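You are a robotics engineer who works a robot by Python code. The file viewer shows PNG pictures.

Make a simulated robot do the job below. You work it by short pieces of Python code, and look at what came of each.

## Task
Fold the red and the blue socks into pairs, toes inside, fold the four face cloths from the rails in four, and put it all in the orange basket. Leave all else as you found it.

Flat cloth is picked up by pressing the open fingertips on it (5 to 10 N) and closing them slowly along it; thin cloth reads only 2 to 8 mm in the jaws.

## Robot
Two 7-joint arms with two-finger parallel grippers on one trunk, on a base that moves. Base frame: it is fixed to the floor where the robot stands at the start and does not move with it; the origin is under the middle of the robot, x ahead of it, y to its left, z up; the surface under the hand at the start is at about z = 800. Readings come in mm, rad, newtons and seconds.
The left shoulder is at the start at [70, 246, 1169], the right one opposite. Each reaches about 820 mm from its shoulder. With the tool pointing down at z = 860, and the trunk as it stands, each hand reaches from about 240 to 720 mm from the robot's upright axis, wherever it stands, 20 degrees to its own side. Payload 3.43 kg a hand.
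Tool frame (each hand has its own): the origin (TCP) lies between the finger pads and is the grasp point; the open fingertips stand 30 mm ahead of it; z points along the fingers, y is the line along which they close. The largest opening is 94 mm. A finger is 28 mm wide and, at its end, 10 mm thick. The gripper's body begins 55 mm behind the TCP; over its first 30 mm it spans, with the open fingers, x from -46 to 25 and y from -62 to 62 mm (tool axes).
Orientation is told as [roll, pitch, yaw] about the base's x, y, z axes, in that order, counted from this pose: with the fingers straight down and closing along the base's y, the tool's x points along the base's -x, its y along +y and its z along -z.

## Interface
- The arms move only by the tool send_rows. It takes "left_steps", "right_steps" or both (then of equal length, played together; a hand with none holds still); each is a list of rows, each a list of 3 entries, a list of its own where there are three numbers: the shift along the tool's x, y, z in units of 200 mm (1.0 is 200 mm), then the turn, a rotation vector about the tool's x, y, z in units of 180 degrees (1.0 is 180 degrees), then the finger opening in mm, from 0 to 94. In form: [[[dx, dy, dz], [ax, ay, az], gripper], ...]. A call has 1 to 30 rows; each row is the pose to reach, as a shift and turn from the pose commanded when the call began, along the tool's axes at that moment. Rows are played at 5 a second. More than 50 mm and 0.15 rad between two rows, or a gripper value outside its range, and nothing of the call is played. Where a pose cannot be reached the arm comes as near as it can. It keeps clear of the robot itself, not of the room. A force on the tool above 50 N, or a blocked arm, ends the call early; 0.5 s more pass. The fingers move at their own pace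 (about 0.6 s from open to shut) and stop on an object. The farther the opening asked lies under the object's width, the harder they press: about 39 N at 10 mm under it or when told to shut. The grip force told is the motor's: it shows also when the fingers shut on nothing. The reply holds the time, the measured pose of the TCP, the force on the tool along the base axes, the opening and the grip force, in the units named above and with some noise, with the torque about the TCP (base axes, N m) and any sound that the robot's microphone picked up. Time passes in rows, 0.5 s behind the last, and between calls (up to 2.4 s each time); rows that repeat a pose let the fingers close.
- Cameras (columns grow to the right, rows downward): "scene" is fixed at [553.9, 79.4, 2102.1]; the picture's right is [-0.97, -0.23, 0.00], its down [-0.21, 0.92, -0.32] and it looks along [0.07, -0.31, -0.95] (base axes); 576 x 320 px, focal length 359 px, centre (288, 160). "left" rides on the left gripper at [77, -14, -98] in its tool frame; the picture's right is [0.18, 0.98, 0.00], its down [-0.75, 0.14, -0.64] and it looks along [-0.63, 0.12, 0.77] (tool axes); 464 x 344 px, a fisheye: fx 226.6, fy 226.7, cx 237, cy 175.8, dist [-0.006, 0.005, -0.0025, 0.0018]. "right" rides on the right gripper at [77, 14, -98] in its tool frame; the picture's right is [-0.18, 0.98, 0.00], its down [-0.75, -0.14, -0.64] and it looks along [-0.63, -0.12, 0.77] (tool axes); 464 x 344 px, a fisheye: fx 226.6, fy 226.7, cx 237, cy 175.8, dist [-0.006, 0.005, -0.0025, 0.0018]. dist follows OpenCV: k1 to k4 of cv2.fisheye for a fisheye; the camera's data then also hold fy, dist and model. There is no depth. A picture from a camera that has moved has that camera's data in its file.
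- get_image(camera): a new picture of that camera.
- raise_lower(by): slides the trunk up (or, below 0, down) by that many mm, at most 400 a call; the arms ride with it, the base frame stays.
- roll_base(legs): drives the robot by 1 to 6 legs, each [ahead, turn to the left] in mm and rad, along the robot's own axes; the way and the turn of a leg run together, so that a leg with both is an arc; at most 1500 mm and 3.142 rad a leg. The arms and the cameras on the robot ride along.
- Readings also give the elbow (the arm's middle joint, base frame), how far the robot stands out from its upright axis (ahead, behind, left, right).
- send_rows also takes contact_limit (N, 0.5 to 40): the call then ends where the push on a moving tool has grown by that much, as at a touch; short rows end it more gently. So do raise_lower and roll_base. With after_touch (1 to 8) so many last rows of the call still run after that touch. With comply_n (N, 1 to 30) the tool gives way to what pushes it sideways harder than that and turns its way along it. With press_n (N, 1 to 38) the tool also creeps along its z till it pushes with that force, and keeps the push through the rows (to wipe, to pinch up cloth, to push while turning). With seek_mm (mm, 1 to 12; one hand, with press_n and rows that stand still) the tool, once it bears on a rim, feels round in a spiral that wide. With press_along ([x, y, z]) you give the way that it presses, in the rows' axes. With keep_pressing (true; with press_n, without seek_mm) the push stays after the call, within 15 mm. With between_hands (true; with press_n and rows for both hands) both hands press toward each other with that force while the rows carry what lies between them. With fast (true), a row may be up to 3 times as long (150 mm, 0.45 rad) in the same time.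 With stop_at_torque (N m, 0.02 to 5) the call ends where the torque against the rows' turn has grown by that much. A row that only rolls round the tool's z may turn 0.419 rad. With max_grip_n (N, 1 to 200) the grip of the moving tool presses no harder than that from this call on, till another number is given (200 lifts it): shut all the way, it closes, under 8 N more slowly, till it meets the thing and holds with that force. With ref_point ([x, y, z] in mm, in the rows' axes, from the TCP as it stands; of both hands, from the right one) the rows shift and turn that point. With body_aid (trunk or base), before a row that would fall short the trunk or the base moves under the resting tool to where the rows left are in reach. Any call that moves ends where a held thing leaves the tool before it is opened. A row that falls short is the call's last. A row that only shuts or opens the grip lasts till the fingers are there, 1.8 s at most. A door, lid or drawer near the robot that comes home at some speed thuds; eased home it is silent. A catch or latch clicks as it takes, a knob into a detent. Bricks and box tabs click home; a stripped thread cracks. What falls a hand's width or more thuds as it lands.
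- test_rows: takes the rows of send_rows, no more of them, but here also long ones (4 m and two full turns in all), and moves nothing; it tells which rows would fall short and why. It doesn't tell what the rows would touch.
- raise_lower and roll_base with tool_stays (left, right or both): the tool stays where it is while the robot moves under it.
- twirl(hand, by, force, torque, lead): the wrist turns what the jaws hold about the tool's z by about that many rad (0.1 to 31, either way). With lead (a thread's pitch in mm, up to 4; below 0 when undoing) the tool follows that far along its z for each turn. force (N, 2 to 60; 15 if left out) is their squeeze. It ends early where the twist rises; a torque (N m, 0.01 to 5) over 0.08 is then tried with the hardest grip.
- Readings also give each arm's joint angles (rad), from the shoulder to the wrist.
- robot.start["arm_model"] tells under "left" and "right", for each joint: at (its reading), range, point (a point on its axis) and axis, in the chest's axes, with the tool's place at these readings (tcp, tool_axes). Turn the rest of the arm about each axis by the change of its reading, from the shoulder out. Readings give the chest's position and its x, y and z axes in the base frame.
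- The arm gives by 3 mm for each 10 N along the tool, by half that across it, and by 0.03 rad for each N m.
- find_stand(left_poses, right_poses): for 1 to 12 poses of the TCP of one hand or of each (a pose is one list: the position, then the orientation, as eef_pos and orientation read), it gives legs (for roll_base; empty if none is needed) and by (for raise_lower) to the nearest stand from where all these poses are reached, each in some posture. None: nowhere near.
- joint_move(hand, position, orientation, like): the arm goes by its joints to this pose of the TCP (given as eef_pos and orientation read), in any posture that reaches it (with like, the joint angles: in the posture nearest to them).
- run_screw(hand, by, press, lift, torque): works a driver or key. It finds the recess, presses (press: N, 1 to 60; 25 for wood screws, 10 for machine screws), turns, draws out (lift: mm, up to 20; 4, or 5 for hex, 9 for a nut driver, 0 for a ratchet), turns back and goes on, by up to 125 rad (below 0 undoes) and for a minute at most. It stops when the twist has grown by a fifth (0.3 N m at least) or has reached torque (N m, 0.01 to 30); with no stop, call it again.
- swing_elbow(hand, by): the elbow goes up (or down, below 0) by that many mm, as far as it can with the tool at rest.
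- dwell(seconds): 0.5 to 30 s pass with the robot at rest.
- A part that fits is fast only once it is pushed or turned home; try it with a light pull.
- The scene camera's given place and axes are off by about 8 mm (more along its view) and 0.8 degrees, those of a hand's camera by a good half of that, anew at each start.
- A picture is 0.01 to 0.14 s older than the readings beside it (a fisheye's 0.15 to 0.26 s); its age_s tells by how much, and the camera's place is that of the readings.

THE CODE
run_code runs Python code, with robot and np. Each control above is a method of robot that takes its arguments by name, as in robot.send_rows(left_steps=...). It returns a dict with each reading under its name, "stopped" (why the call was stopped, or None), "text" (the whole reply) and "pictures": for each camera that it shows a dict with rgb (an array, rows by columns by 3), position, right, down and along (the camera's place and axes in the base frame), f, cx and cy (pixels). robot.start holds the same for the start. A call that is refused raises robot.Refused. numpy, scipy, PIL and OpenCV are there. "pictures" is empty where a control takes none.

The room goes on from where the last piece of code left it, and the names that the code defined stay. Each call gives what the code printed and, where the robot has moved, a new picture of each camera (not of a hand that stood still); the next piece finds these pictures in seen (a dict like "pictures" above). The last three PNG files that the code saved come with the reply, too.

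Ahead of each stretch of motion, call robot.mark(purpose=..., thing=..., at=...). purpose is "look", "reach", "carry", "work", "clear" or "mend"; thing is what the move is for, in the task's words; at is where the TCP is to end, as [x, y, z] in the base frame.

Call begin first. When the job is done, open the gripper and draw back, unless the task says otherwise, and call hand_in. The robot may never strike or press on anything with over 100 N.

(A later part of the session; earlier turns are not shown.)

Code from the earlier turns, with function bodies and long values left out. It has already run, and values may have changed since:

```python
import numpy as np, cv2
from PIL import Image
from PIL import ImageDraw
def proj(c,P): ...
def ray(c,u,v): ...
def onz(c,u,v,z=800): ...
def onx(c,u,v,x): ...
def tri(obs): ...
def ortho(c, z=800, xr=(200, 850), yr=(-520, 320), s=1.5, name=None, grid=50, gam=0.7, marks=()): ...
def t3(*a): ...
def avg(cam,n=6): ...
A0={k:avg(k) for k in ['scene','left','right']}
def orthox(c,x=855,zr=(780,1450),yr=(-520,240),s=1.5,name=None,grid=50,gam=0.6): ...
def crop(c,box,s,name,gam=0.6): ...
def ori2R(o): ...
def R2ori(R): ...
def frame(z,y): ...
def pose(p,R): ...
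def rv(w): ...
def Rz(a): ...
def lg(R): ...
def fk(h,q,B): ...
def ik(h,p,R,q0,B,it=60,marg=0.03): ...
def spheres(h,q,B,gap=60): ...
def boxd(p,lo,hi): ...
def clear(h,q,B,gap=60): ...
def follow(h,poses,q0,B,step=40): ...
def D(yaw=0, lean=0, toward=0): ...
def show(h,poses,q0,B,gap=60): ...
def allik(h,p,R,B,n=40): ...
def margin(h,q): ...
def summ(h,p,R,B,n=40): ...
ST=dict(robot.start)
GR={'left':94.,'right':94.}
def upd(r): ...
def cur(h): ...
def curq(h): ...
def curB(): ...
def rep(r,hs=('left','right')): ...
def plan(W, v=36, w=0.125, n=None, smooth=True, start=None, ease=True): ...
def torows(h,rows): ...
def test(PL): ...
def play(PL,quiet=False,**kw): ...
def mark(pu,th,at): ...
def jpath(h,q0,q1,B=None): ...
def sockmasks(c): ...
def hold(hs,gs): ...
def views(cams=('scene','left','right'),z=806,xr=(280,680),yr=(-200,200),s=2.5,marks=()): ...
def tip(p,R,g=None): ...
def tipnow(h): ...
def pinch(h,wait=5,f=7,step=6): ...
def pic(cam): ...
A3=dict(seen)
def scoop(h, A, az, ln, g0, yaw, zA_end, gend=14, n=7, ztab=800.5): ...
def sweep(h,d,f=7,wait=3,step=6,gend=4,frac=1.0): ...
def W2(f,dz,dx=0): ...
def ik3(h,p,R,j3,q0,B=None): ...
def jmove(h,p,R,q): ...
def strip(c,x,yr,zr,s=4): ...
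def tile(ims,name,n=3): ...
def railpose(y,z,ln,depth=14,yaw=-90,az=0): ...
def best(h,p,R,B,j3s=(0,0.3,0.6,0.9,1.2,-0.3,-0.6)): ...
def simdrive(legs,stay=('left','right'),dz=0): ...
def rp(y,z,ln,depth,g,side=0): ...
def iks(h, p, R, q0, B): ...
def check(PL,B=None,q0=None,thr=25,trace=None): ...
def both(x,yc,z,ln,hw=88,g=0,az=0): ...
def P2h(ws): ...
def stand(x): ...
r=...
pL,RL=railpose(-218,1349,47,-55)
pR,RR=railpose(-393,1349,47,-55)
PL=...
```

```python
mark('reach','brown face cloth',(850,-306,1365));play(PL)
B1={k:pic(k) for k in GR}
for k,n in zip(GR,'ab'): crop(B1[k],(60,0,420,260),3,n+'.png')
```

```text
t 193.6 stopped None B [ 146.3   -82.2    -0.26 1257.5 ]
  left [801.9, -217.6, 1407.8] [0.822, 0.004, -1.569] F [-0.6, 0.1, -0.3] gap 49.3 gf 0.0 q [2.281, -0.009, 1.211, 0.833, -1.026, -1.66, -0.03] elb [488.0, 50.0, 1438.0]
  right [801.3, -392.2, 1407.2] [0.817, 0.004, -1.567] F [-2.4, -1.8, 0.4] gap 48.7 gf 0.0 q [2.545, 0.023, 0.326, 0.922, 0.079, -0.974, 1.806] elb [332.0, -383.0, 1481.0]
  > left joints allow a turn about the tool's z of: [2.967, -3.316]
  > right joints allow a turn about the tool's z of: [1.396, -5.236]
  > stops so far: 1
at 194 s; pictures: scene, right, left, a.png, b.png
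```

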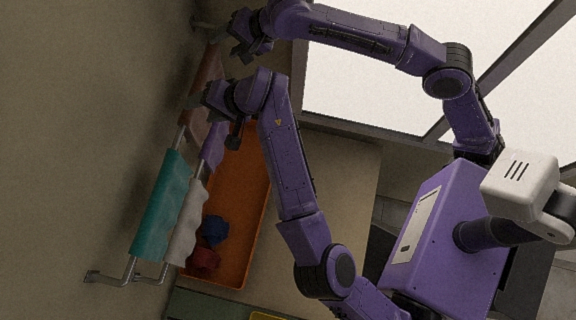

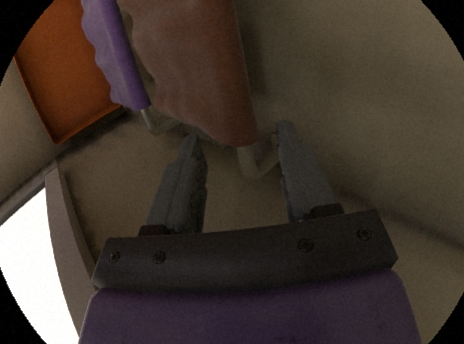

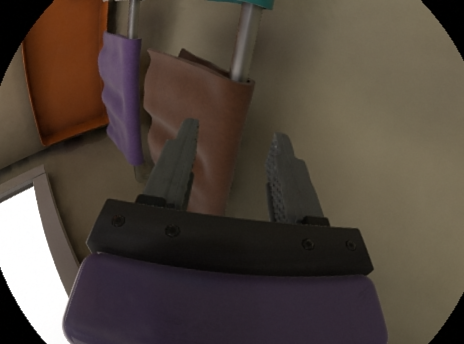

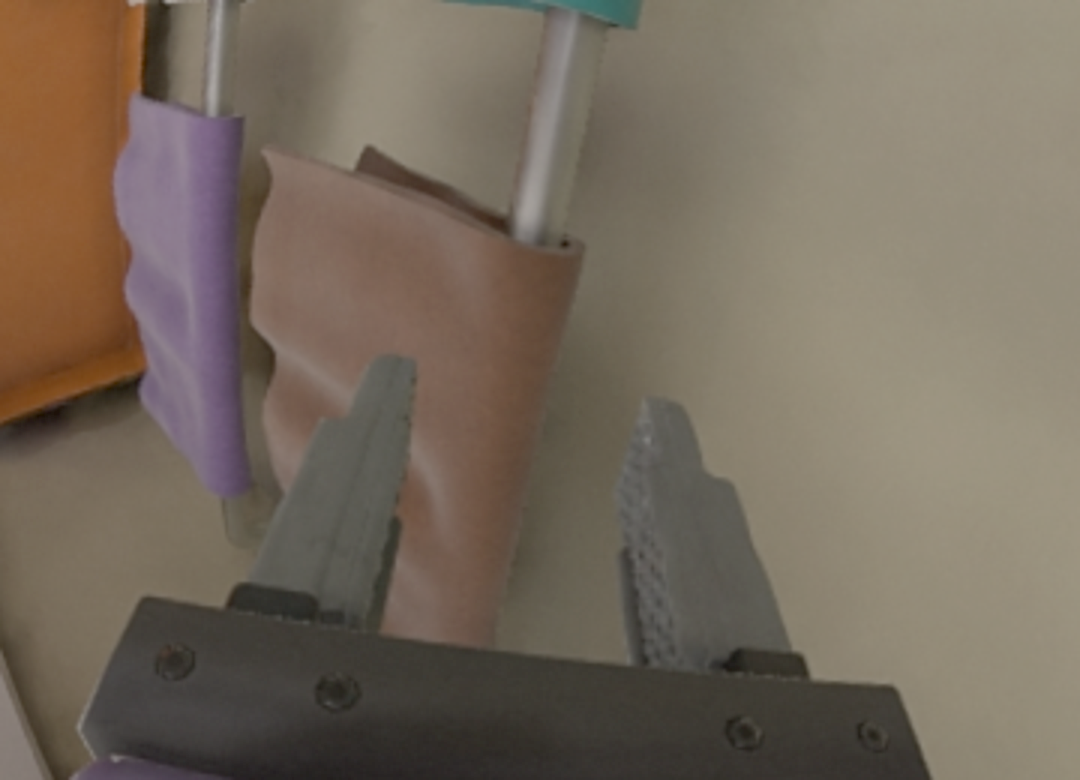

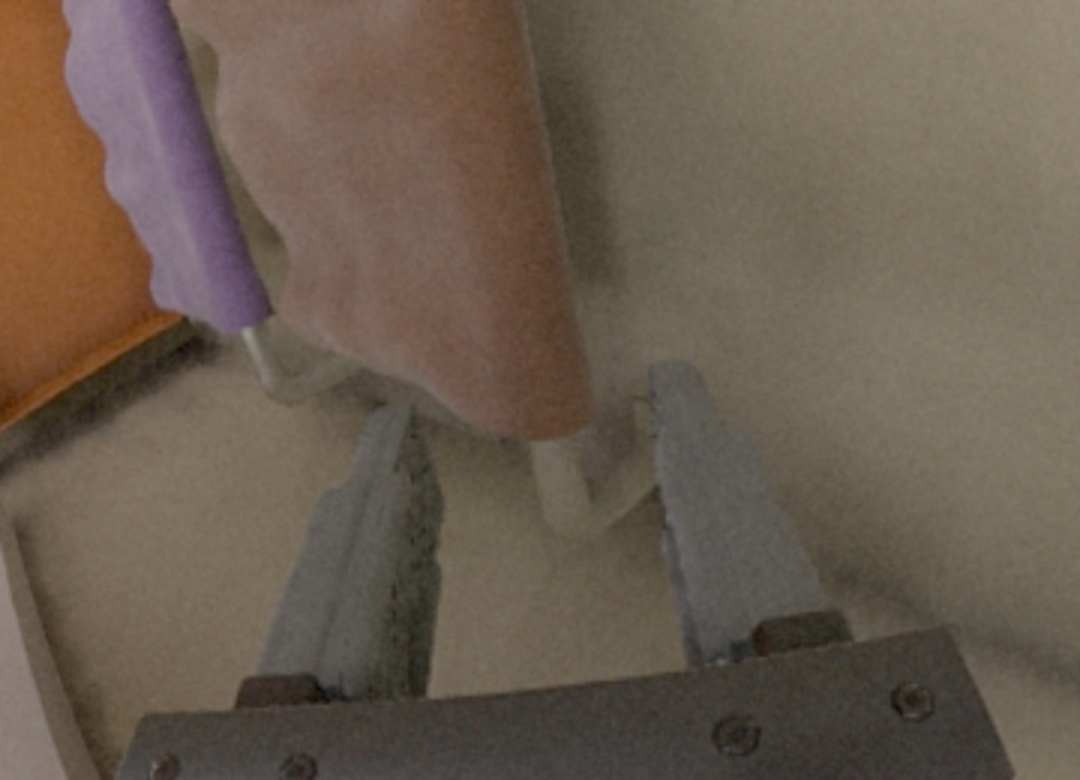

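```python
def railview(h,c,zr,ln,name=None,s=5,yr=None,depthshift=0):
    p,R=cur(h);u=D(-90,ln)[:,1]
    y0=p[1];ys=np.arange(y0+110,y0-90,-1/s);ts=np.arange(40,-40,-1/s)
    T,Y=np.meshgrid(ts,ys,indexing='ij');P=np.array([865,0,zr])+T[...,None]*u+Y[...,None]*np.array([0,1,0])
    uv=proj(c,P).astype(np.float32);im=cv2.remap(c['rgb'],uv[...,0],uv[...,1],cv2.INTER_CUBIC)
    I=Image.fromarray((255*(im/255.)**.6).astype(np.uint8));Dd=ImageDraw.Draw(I,'RGBA')
    for t in range(-30,40,10):
        r=(40-t)*s;Dd.line([(0,r),(I.width,r)],fill=(255,255,255,130 if t==0 else 50));Dd.text((2,r),str(t),fill=(255,255,0,255))
    for y in range(int(np.ceil(ys[-1]/20)*20),int(ys[0]),20):
        r=(ys[0]-y)*s;Dd.line([(r,0),(r,I.height)],fill=(255,255,255,50));Dd.text((r+2,2),str(y),fill=(255,255,0,255))
    return np.array(I)[:400,:1000]
tile([railview(h,B1[h],1349,47) for h in GR],'a.png',1)
ims=[]
for h in GR:
    p,R=cur(h);g=ST[h+'_finger_gap'];c=B1[h];I=Image.fromarray((255*(c['rgb']/255.)**.6).astype(np.uint8)).crop((170,105,310,185)).resize((1120,640),Image.BICUBIC);Dd=ImageDraw.Draw(I)
    for sx in (14,-14):
        for sy in (g/2,-g/2,g/2+10,-g/2-10):
            u,v=proj(c,p+R@[sx,sy,30]);u=(u+.5-170)*8;v=(v+.5-105)*8;Dd.ellipse([u-4,v-4,u+4,v+4],outline=(0,255,0))
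    ims.append(np.array(I))
tile(ims,'b.png',1)
print(tri([(B1['left'],60+267/3,150/3),(A0['scene'],70+524/4,592/4)]),tri([(B1['left'],60+368/3,147/3),(A0['scene'],70+472/4,570/4)]))
```

```text
(array([ 853.7, -191.3, 1206.4]), [0.9, 0.9]) (array([ 878.3, -186.5, 1243.1]), [1.3, 1.3])
at 194 s; pictures: a.png, b.png
```

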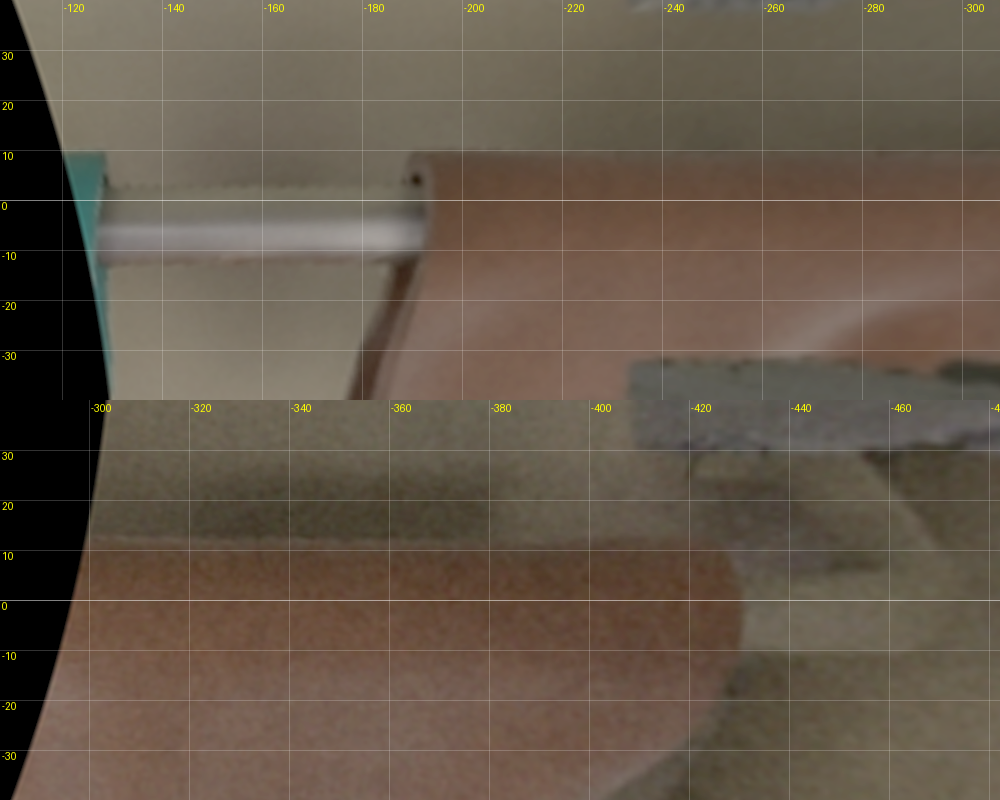

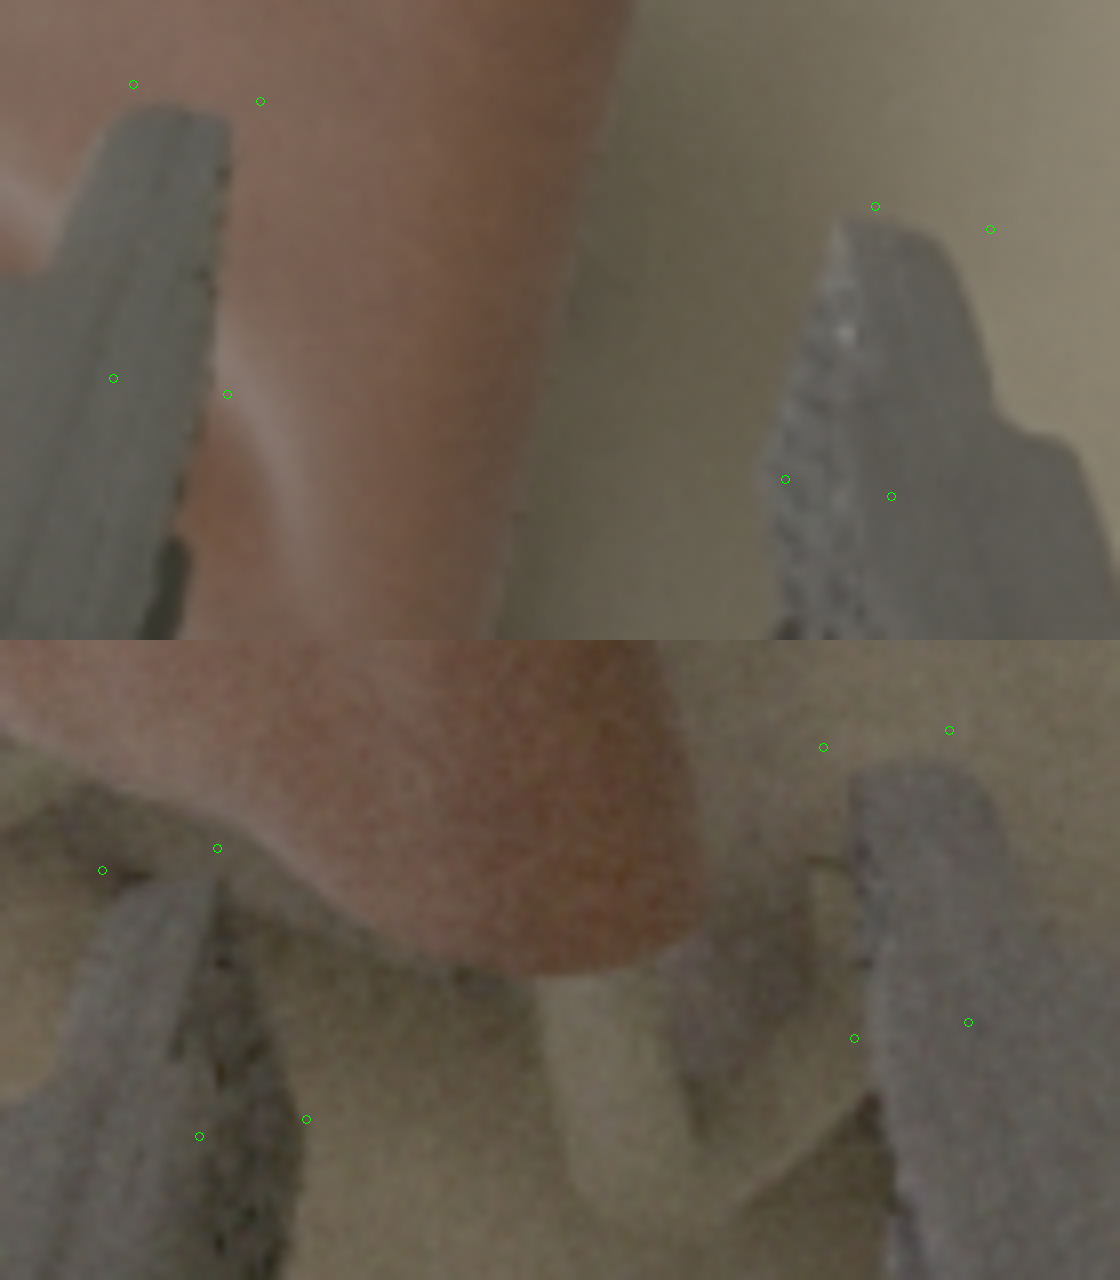

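```python
print('front R',tri([(B1['right'],60+280/3,322/3),(A0['scene'],70+618/4,328/4),(A0['left'],167/3,675/3)]))
print('front R A3',onx(A3['left'],330+462/5,100+982/5,850),'back R A3',onx(A3['left'],330+457/5,100+952/5,878))
print('purple front L',tri([(B1['left'],60+135/3,97/3),(A0['scene'],70+573/4,695/4),(A3['left'],330+452/5,100+508/5)]))
orthox(A3['left'],x=865,zr=(950,1400),yr=(-480,-80),s=2.2,name='a.png',gam=.7)
orthox(B1['left'],x=853,zr=(1150,1400),yr=(-480,-80),s=2.5,name='b.png',gam=.7)
orthox(B1['right'],x=853,zr=(1150,1400),yr=(-480,-80),s=2.5,name='c.png',gam=.6)
```

```text
front R (array([ 844.1, -390.6, 1222.9]), [5.2, 1.5, 4.2])
front R A3 [ 850.   -408.81 1250.28] back R A3 [ 878.   -423.   1243.69]
purple front L (array([ 855.5, -177.2, 1012.5]), [3.3, 0.5, 2.8])
at 194 s; pictures: a.png, b.png, c.png
```

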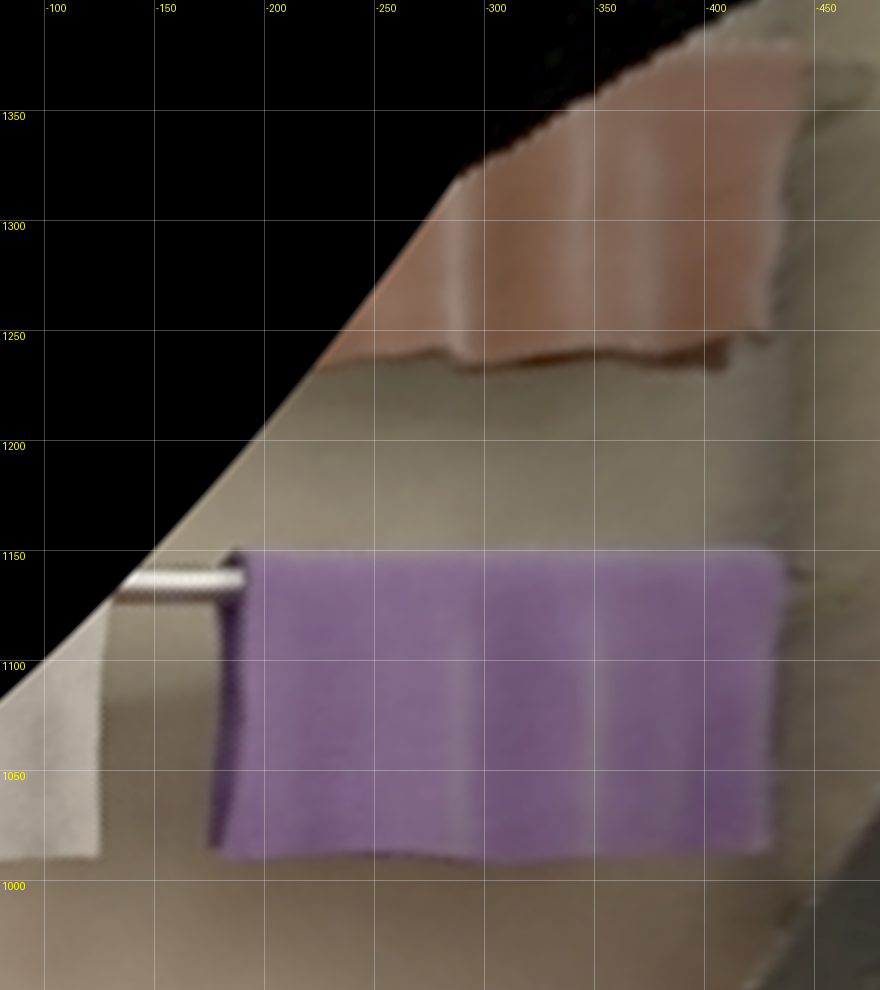

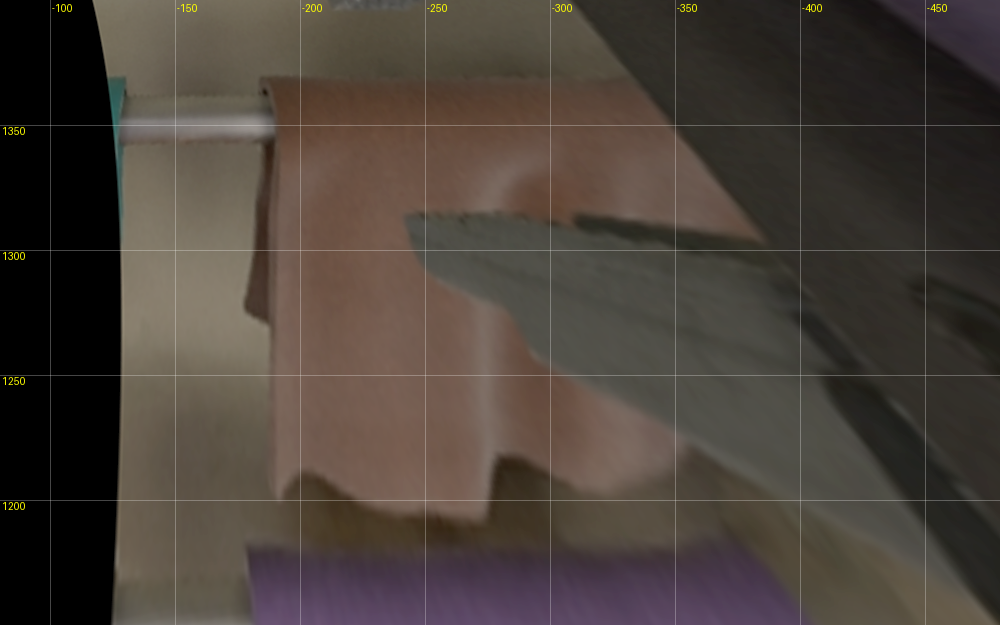

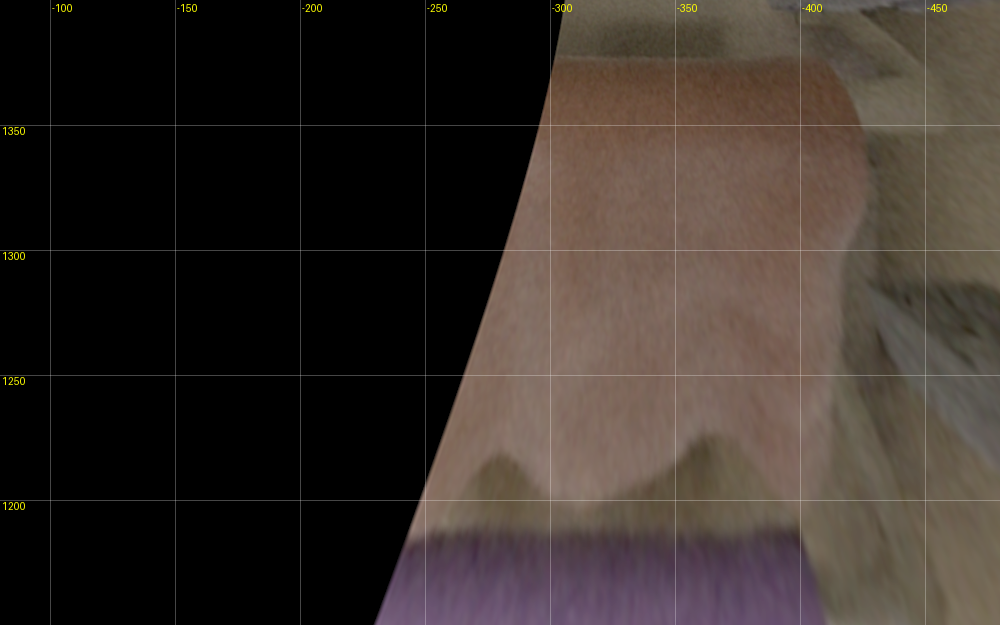

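```python
def rpose(y,xz,ln,depth,g,side=0):
    R=D(-90,ln);return (np.array([xz[0],y,xz[1]])+R[:,2]*(depth-30)+R[:,1]*side,R,g)
UP=(863.4,1347.2)
PL=plan({'left':[rpose(-223,UP,47,-25,50),rpose(-223,UP,47,11,50)],'right':[rpose(-399,UP,47,-25,50),rpose(-399,UP,47,11,50)]},v=14)
qe=check(PL);t=test(PL)
if 'every' in t and qe['ok']:
    mark('reach','brown face cloth',rpose(-223,UP,47,11,50)[0]);r=play(PL)
    if not r['stopped'] and max(np.linalg.norm(ST[h+'_contact_force']) for h in GR)<6:
        r=play(hold(['left','right'],[0]*6),max_grip_n=9)
for k,n in zip(GR,'ab'): crop(pic(k),(140,60,340,210),5,n+'.png')
```

```text
left 7 rows err 0 q_end [ 2.14 -0.08  1.18  0.65 -1.11 -1.54 -0.15] elb [ 503.   27. 1402.] ymin 0 {'rail2': (4, 'finger')}
right 7 rows err 0 q_end [ 2.31 -0.03  0.32  0.67  0.08 -0.98  1.78] elb [ 380. -381. 1432.] ymin -384 {'frame': (23, 'fore'), 'rail2': (4, 'finger')}
arm-arm (22, 0, 'wrist', 'cam') OK
test: every row is in reach
t 195.6 stopped None B [ 146.4   -82.5    -0.26 1257.9 ]
  left [849.4, -223.7, 1360.2] [0.824, -0.005, -1.569] F [-0.3, 0.7, 0.0] gap 49.3 gf 0.0 q [2.136, -0.072, 1.196, 0.665, -1.129, -1.538, -0.134] elb [505.0, 28.0, 1402.0]
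  right [850.5, -400.2, 1360.5] [0.824, -0.002, -1.574] F [-2.9, -2.1, 0.3] gap 48.7 gf 0.1 q [2.309, -0.031, 0.316, 0.67, 0.08, -0.974, 1.782] elb [381.0, -380.0, 1432.0]
  > left joints allow a turn about the tool's z of: [2.793, -3.316]
  > right joints allow a turn about the tool's z of: [1.396, -5.061]
  > stops so far: 1
t 199.0 stopped None B [ 146.4   -82.5    -0.26 1257.9 ]
  left [849.6, -223.3, 1359.7] [0.822, -0.004, -1.569] F [-0.5, 0.8, -0.4] gap 21.7 gf 7.0 q [2.136, -0.072, 1.194, 0.665, -1.127, -1.538, -0.136] elb [505.0, 28.0, 1402.0]
  right [850.0, -400.1, 1360.1] [0.822, -0.002, -1.573] F [-3.6, -2.0, 0.3] gap 22.6 gf 6.9 q [2.311, -0.03, 0.316, 0.674, 0.08, -0.974, 1.78] elb [380.0, -381.0, 1432.0]
  > left joints allow a turn about the tool's z of: [2.793, -3.316]
  > right joints allow a turn about the tool's z of: [1.396, -5.061]
  > stops so far: 1
at 199 s; pictures: scene, right, left, a.png, b.png
```

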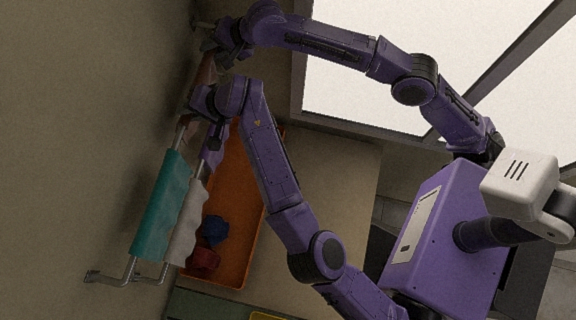

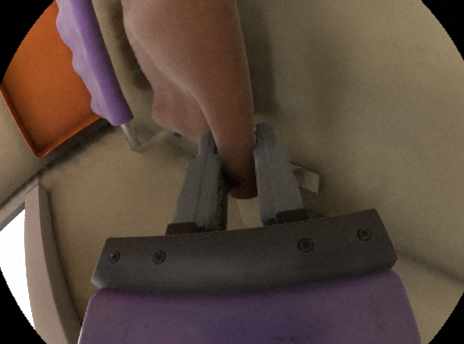

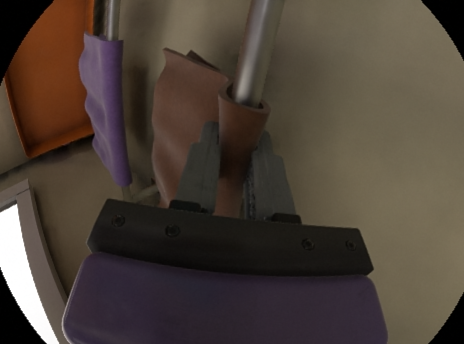

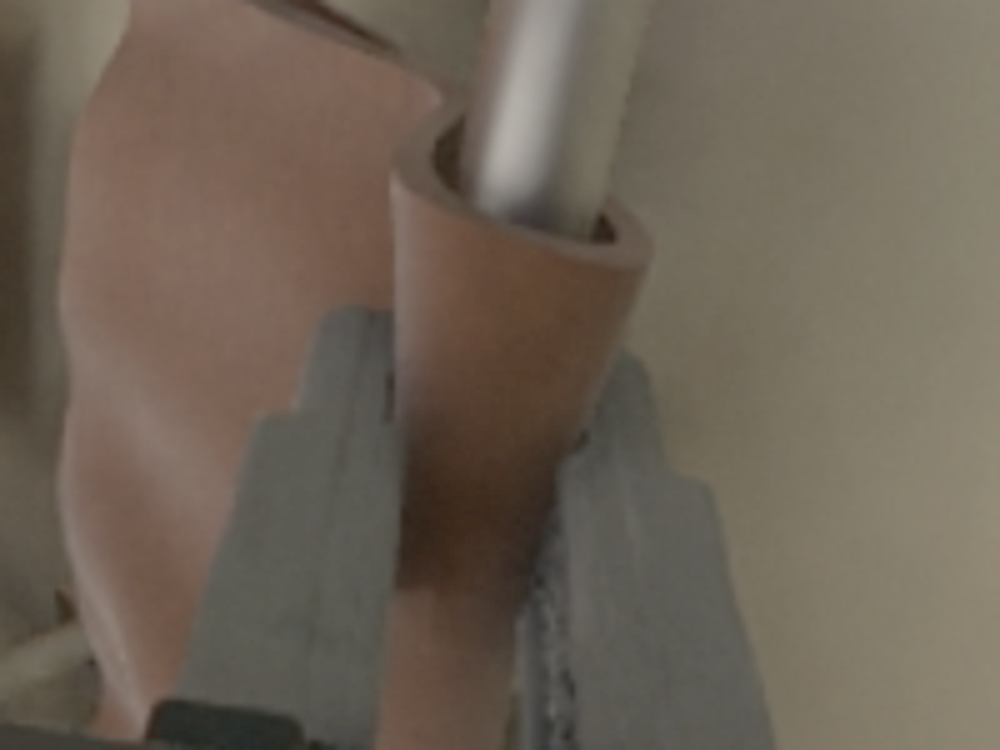

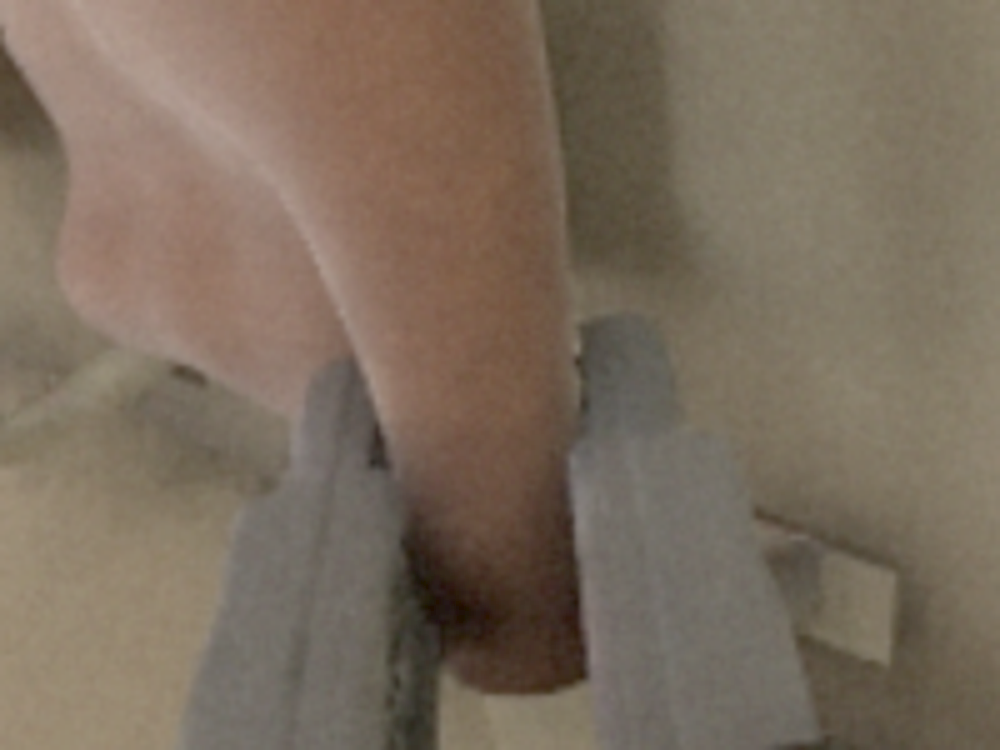

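```python
def back(ds,g=0):
    return {h:[(cur(h)[0]-cur(h)[1][:,2]*d,cur(h)[1],g) for d in ds] for h in GR}
mark('carry','brown face cloth',(600,-200,900))
r=play(back([2,4.5,7,9.5,12,14,16,18,20,22,24,27,31,36]),max_grip_n=9)
for k,n in zip(GR,'ab'): crop(pic(k),(100,0,380,210),4,n+'.png')
```

```text
t 202.4 stopped None B [ 146.5   -82.5    -0.26 1257.9 ]
  left [823.1, -222.9, 1384.4] [0.822, -0.004, -1.571] F [0.4, 1.1, -0.9] gap 7.8 gf 23.9 q [2.217, -0.035, 1.197, 0.771, -1.072, -1.599, -0.068] elb [496.0, 41.0, 1423.0]
  right [824.1, -399.9, 1385.0] [0.824, -0.002, -1.574] F [-2.4, -2.0, -0.4] gap 14.9 gf 6.9 q [2.449, 0.002, 0.311, 0.834, 0.08, -0.948, 1.784] elb [353.0, -383.0, 1463.0]
  > left joints allow a turn about the tool's z of: [2.967, -3.142]
  > right joints allow a turn about the tool's z of: [1.396, -5.236]
  > stops so far: 1
at 203 s; pictures: scene, right, left, a.png, b.png
```

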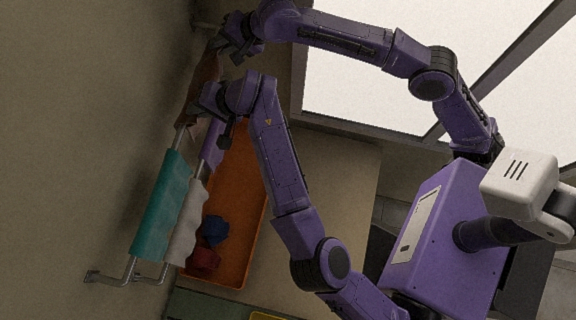

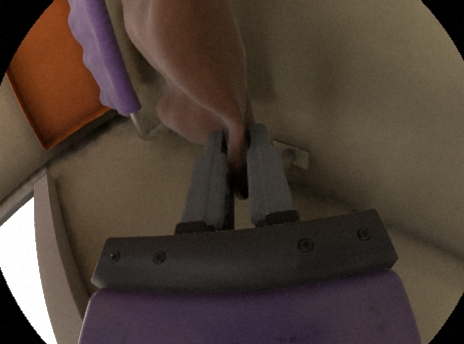

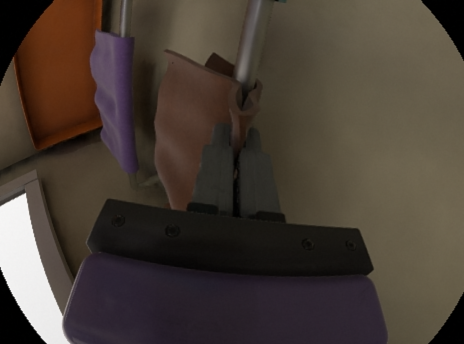

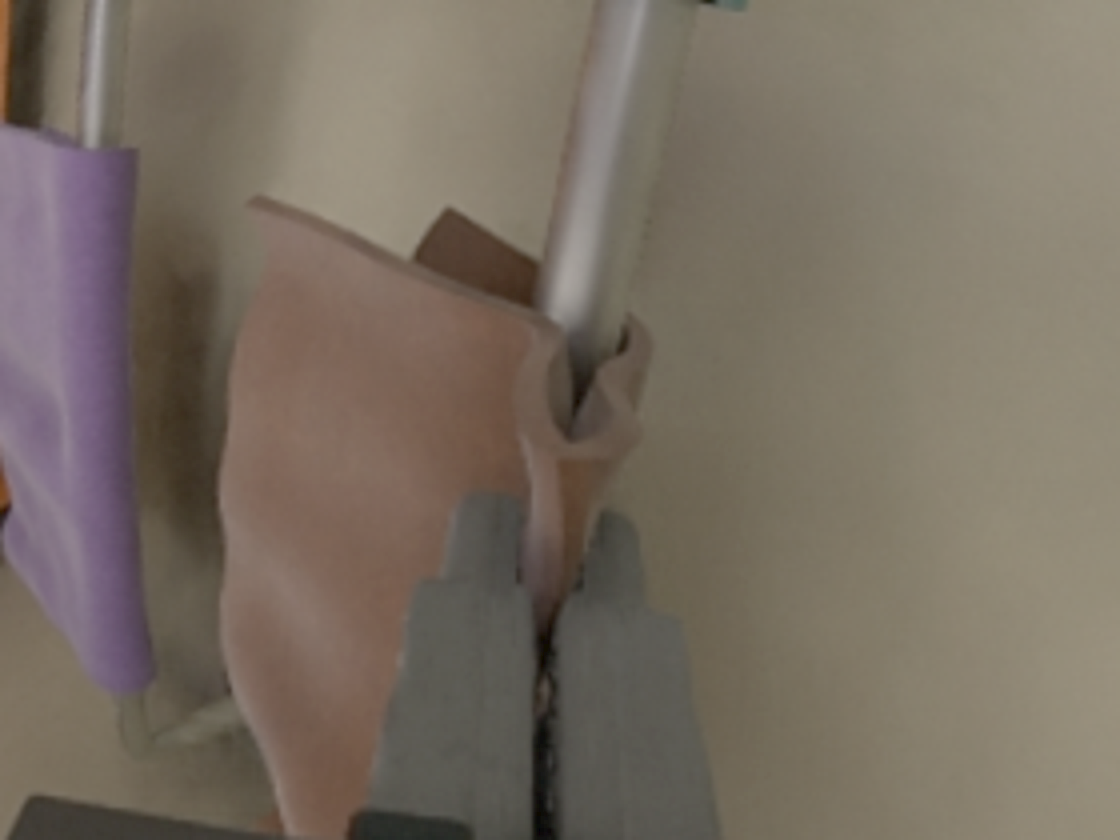

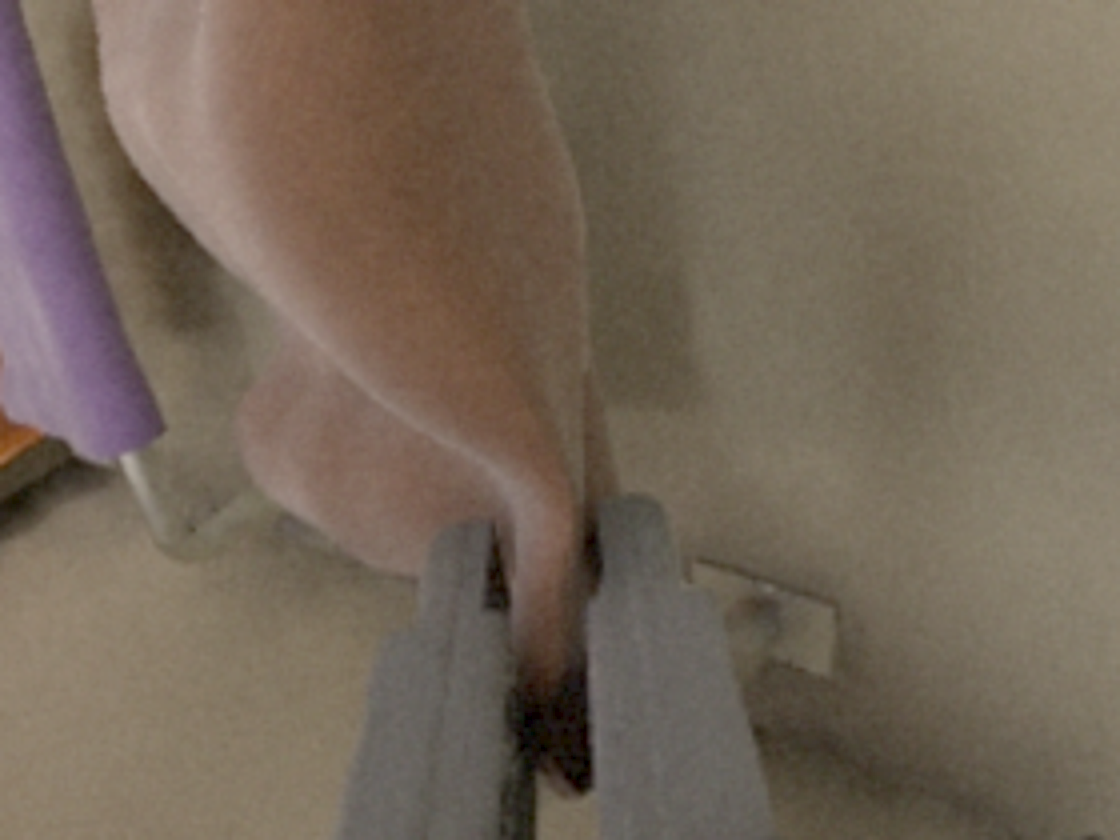

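```python
r=play(back([3,6,9,12]),max_grip_n=200)
if min(ST[h+'_finger_gap'] for h in GR)>3:
    r=rep(robot.roll_base(legs=[[-135,0]]))
for k,n in zip(GR,'ab'): crop(pic(k),(60,0,400,230),3,n+'.png')
```

```text
t 205.5 stopped None B [ 146.6   -82.6    -0.26 1257.9 ]
  left [814.7, -223.1, 1393.0] [0.822, -0.004, -1.571] F [0.2, 0.5, -0.6] gap 7.8 gf 24.6 q [2.241, -0.03, 1.201, 0.792, -1.052, -1.62, -0.052] elb [493.0, 43.0, 1429.0]
  right [814.8, -399.7, 1393.0] [0.824, -0.002, -1.574] F [-2.3, -1.9, 0.2] gap 8.1 gf 16.0 q [2.492, 0.012, 0.309, 0.883, 0.08, -0.946, 1.785] elb [343.0, -384.0, 1472.1]
  > left joints allow a turn about the tool's z of: [2.967, -3.142]
  > right joints allow a turn about the tool's z of: [1.396, -5.236]
  > stops so far: 1
t 207.0 stopped None B [  21.2   -49.3    -0.26 1257.8 ]
  left [689.9, -191.1, 1390.0] [0.817, -0.002, -1.573] F [-0.5, 0.6, -0.5] gap 7.8 gf 24.6 q [2.241, -0.03, 1.201, 0.792, -1.052, -1.618, -0.052] elb [364.0, 77.0, 1429.0]
  right [689.7, -368.0, 1389.7] [0.82, -0.002, -1.576] F [-1.9, -1.8, -0.6] gap 8.1 gf 16.4 q [2.491, 0.012, 0.309, 0.88, 0.082, -0.948, 1.785] elb [214.0, -350.0, 1471.0]
  > stops so far: 1
at 207 s; pictures: scene, right, left, a.png, b.png
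```

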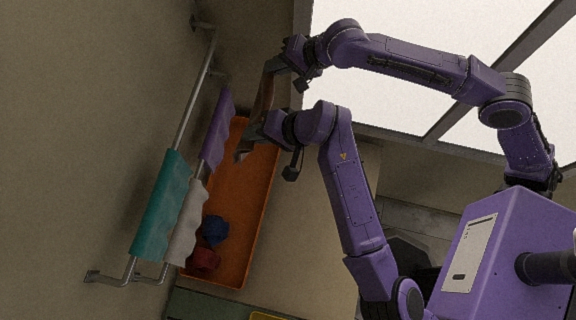

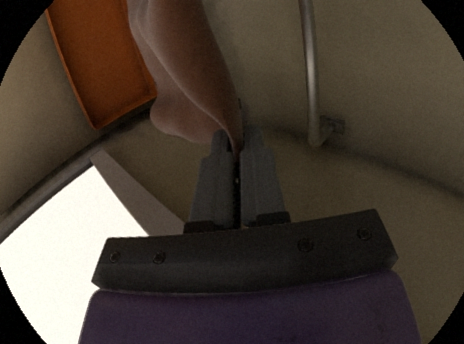

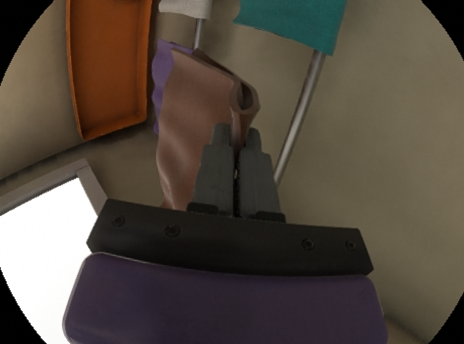

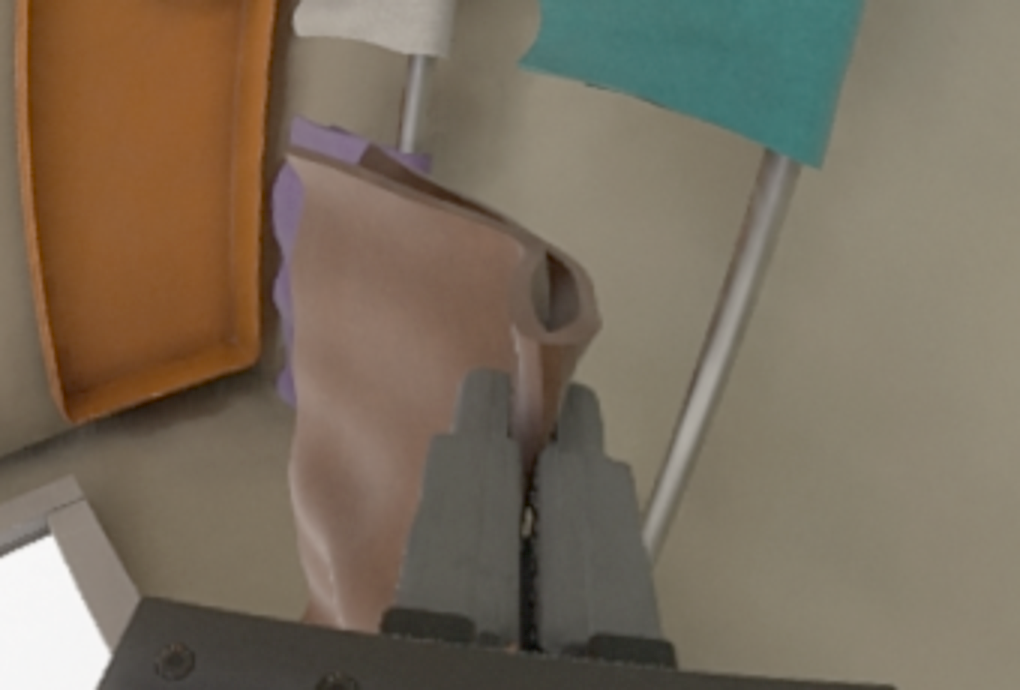

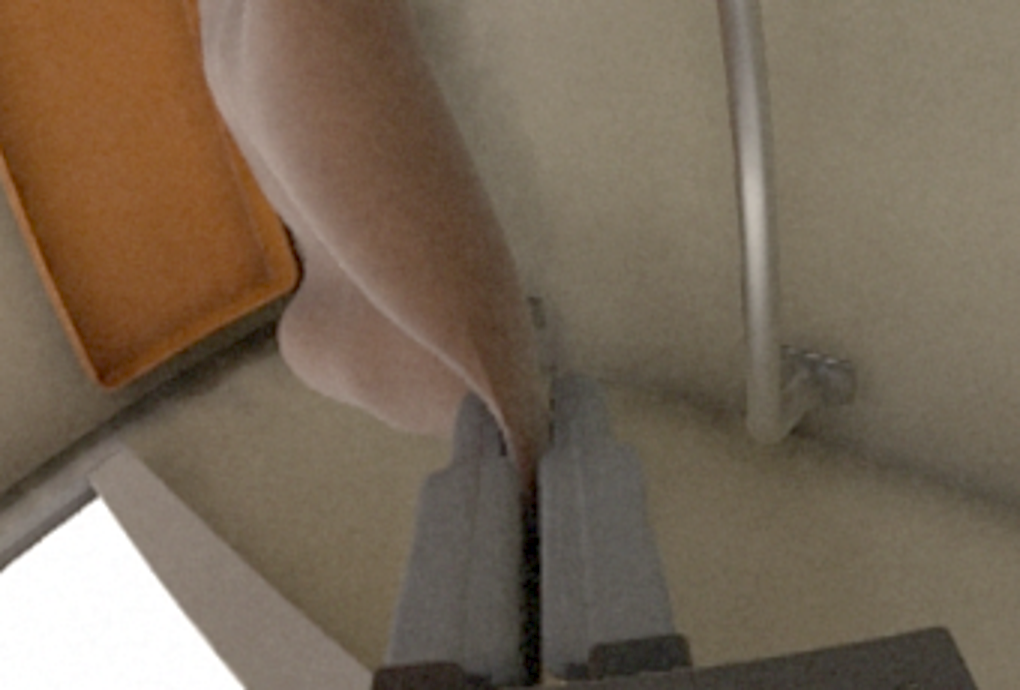

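```python
yc=-175;hw=90
ws=[both(695,-250,1250,45,hw),both(668,yc-20,1080,42,hw),both(640,yc,950,40,hw),both(585,yc,885,40,hw),both(520,yc,832,40,hw),both(490,yc,812,40,hw)]
PL=plan(P2h(ws),v=30);qe=check(PL,thr=40,trace='right');t=test(PL)
```

```text
left 23 rows err 0 q_end [ 1.59  0.12  0.67  1.85 -2.09 -1.43  1.34] elb [ 436.  111. 1239.] ymin 0 {}
    0 [ 688. -366. 1380.] [ 2.5   0.01  0.3   0.93  0.07 -0.91  1.78] [ 216. -351. 1473.] 0
    2 [ 681. -354. 1325.] [ 2.53  0.    0.28  1.14  0.02 -0.72  1.75] [ 210. -347. 1479.] 0
    4 [ 673. -339. 1268.] [ 2.53 -0.03  0.26  1.29 -0.01 -0.55  1.74] [ 212. -339. 1479.] 0
    6 [ 665. -320. 1212.] [ 2.5  -0.08  0.24  1.4  -0.04 -0.39  1.74] [ 221. -325. 1472.] 0
    8 [ 657. -300. 1156.] [ 2.45 -0.15  0.23  1.47 -0.06 -0.26  1.75] [ 235. -308. 1460.] 0
    10 [ 647. -284. 1100.] [ 2.38 -0.23  0.2   1.51 -0.07 -0.13  1.76] [ 251. -291. 1441.] 0
    12 [ 638. -272. 1040.] [ 2.28 -0.3   0.17  1.52 -0.08 -0.01  1.76] [ 269. -276. 1414.] 0
    14 [ 624. -265.  983.] [ 2.16 -0.36  0.12  1.51 -0.07  0.1   1.74] [ 284. -264. 1384.] 0
    16 [ 593. -265.  935.] [ 2.09 -0.39  0.1   1.58 -0.04  0.26  1.64] [ 292. -260. 1364.] 0
    18 [ 549. -265.  893.] [ 2.02 -0.36  0.13  1.69  0.01  0.46  1.45] [ 300. -269. 1349.] 0
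    20 [ 502. -265.  856.] [ 1.93 -0.3   0.17  1.78 -0.01  0.66  1.29] [ 307. -287. 1328.] 0
    22 [ 471. -265.  835.] [ 1.87 -0.25  0.19  1.84 -0.04  0.79  1.19] [ 311. -302. 1312.] 0
right 23 rows err 0 q_end [ 1.87 -0.25  0.19  1.84 -0.04  0.79  1.19] elb [ 311. -302. 1312.] ymin -351 {}
arm-arm (24, 0, 'wrist', 'cam') OK
test: every row is in reach
at 209 s; pictures: scene
```

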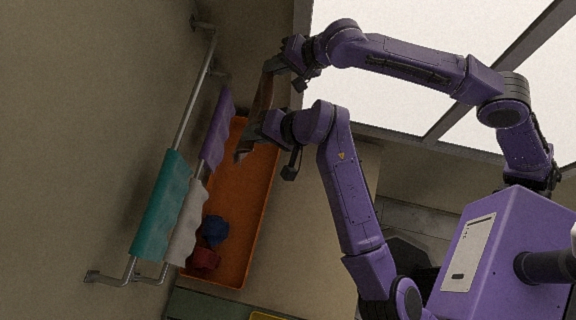

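```python
yc=-195
ws=[both(695,-262,1250,45,hw),both(668,yc-25,1080,42,hw),both(640,yc,950,40,hw),both(585,yc,885,40,hw),both(520,yc,832,40,hw),both(490,yc,812,40,hw)]
PL=plan(P2h(ws),v=28);qe=check(PL,thr=40);t=test(PL)
if 'every' in t and qe['ok']:
    mark('carry','brown face cloth',ws[-1][0][0]);play(PL)
for k,n in zip(GR,'ab'): crop(pic(k),(100,0,440,230),3,n+'.png')
ortho(pic('scene'),z=808,name='c.png',xr=(380,700),yr=(-380,0),s=2.5)
```

```text
left 25 rows err 0 q_end [ 1.6   0.04  0.67  1.79 -2.04 -1.4   1.34] elb [ 431.   89. 1242.] ymin 0 {}
right 25 rows err 0 q_end [ 1.87 -0.23  0.14  1.84 -0.12  0.79  1.26] elb [ 311. -308. 1313.] ymin -351 {}
arm-arm (24, 0, 'wrist', 'cam') OK
test: every row is in reach
t 214.9 stopped None B [  17.1   -48.2    -0.26 1257.7 ]
  left [468.2, -104.7, 836.9] [0.702, -0.003, -1.569] F [0.2, 0.4, 0.0] gap 7.8 gf 24.2 q [1.595, 0.047, 0.679, 1.792, -2.044, -1.407, 1.332] elb [427.0, 92.0, 1242.0]
  right [467.9, -283.8, 837.0] [0.702, -0.003, -1.571] F [-2.2, -1.7, 0.1] gap 8.1 gf 16.1 q [1.868, -0.166, 0.187, 1.845, -0.093, 0.796, 1.15] elb [306.0, -325.1, 1313.0]
  > left joints allow a turn about the tool's z of: [2.618, -2.618]
  > right joints allow a turn about the tool's z of: [4.363, -0.524]
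  > stops so far: 1
at 215 s; pictures: scene, right, left, a.png, b.png, c.png
```

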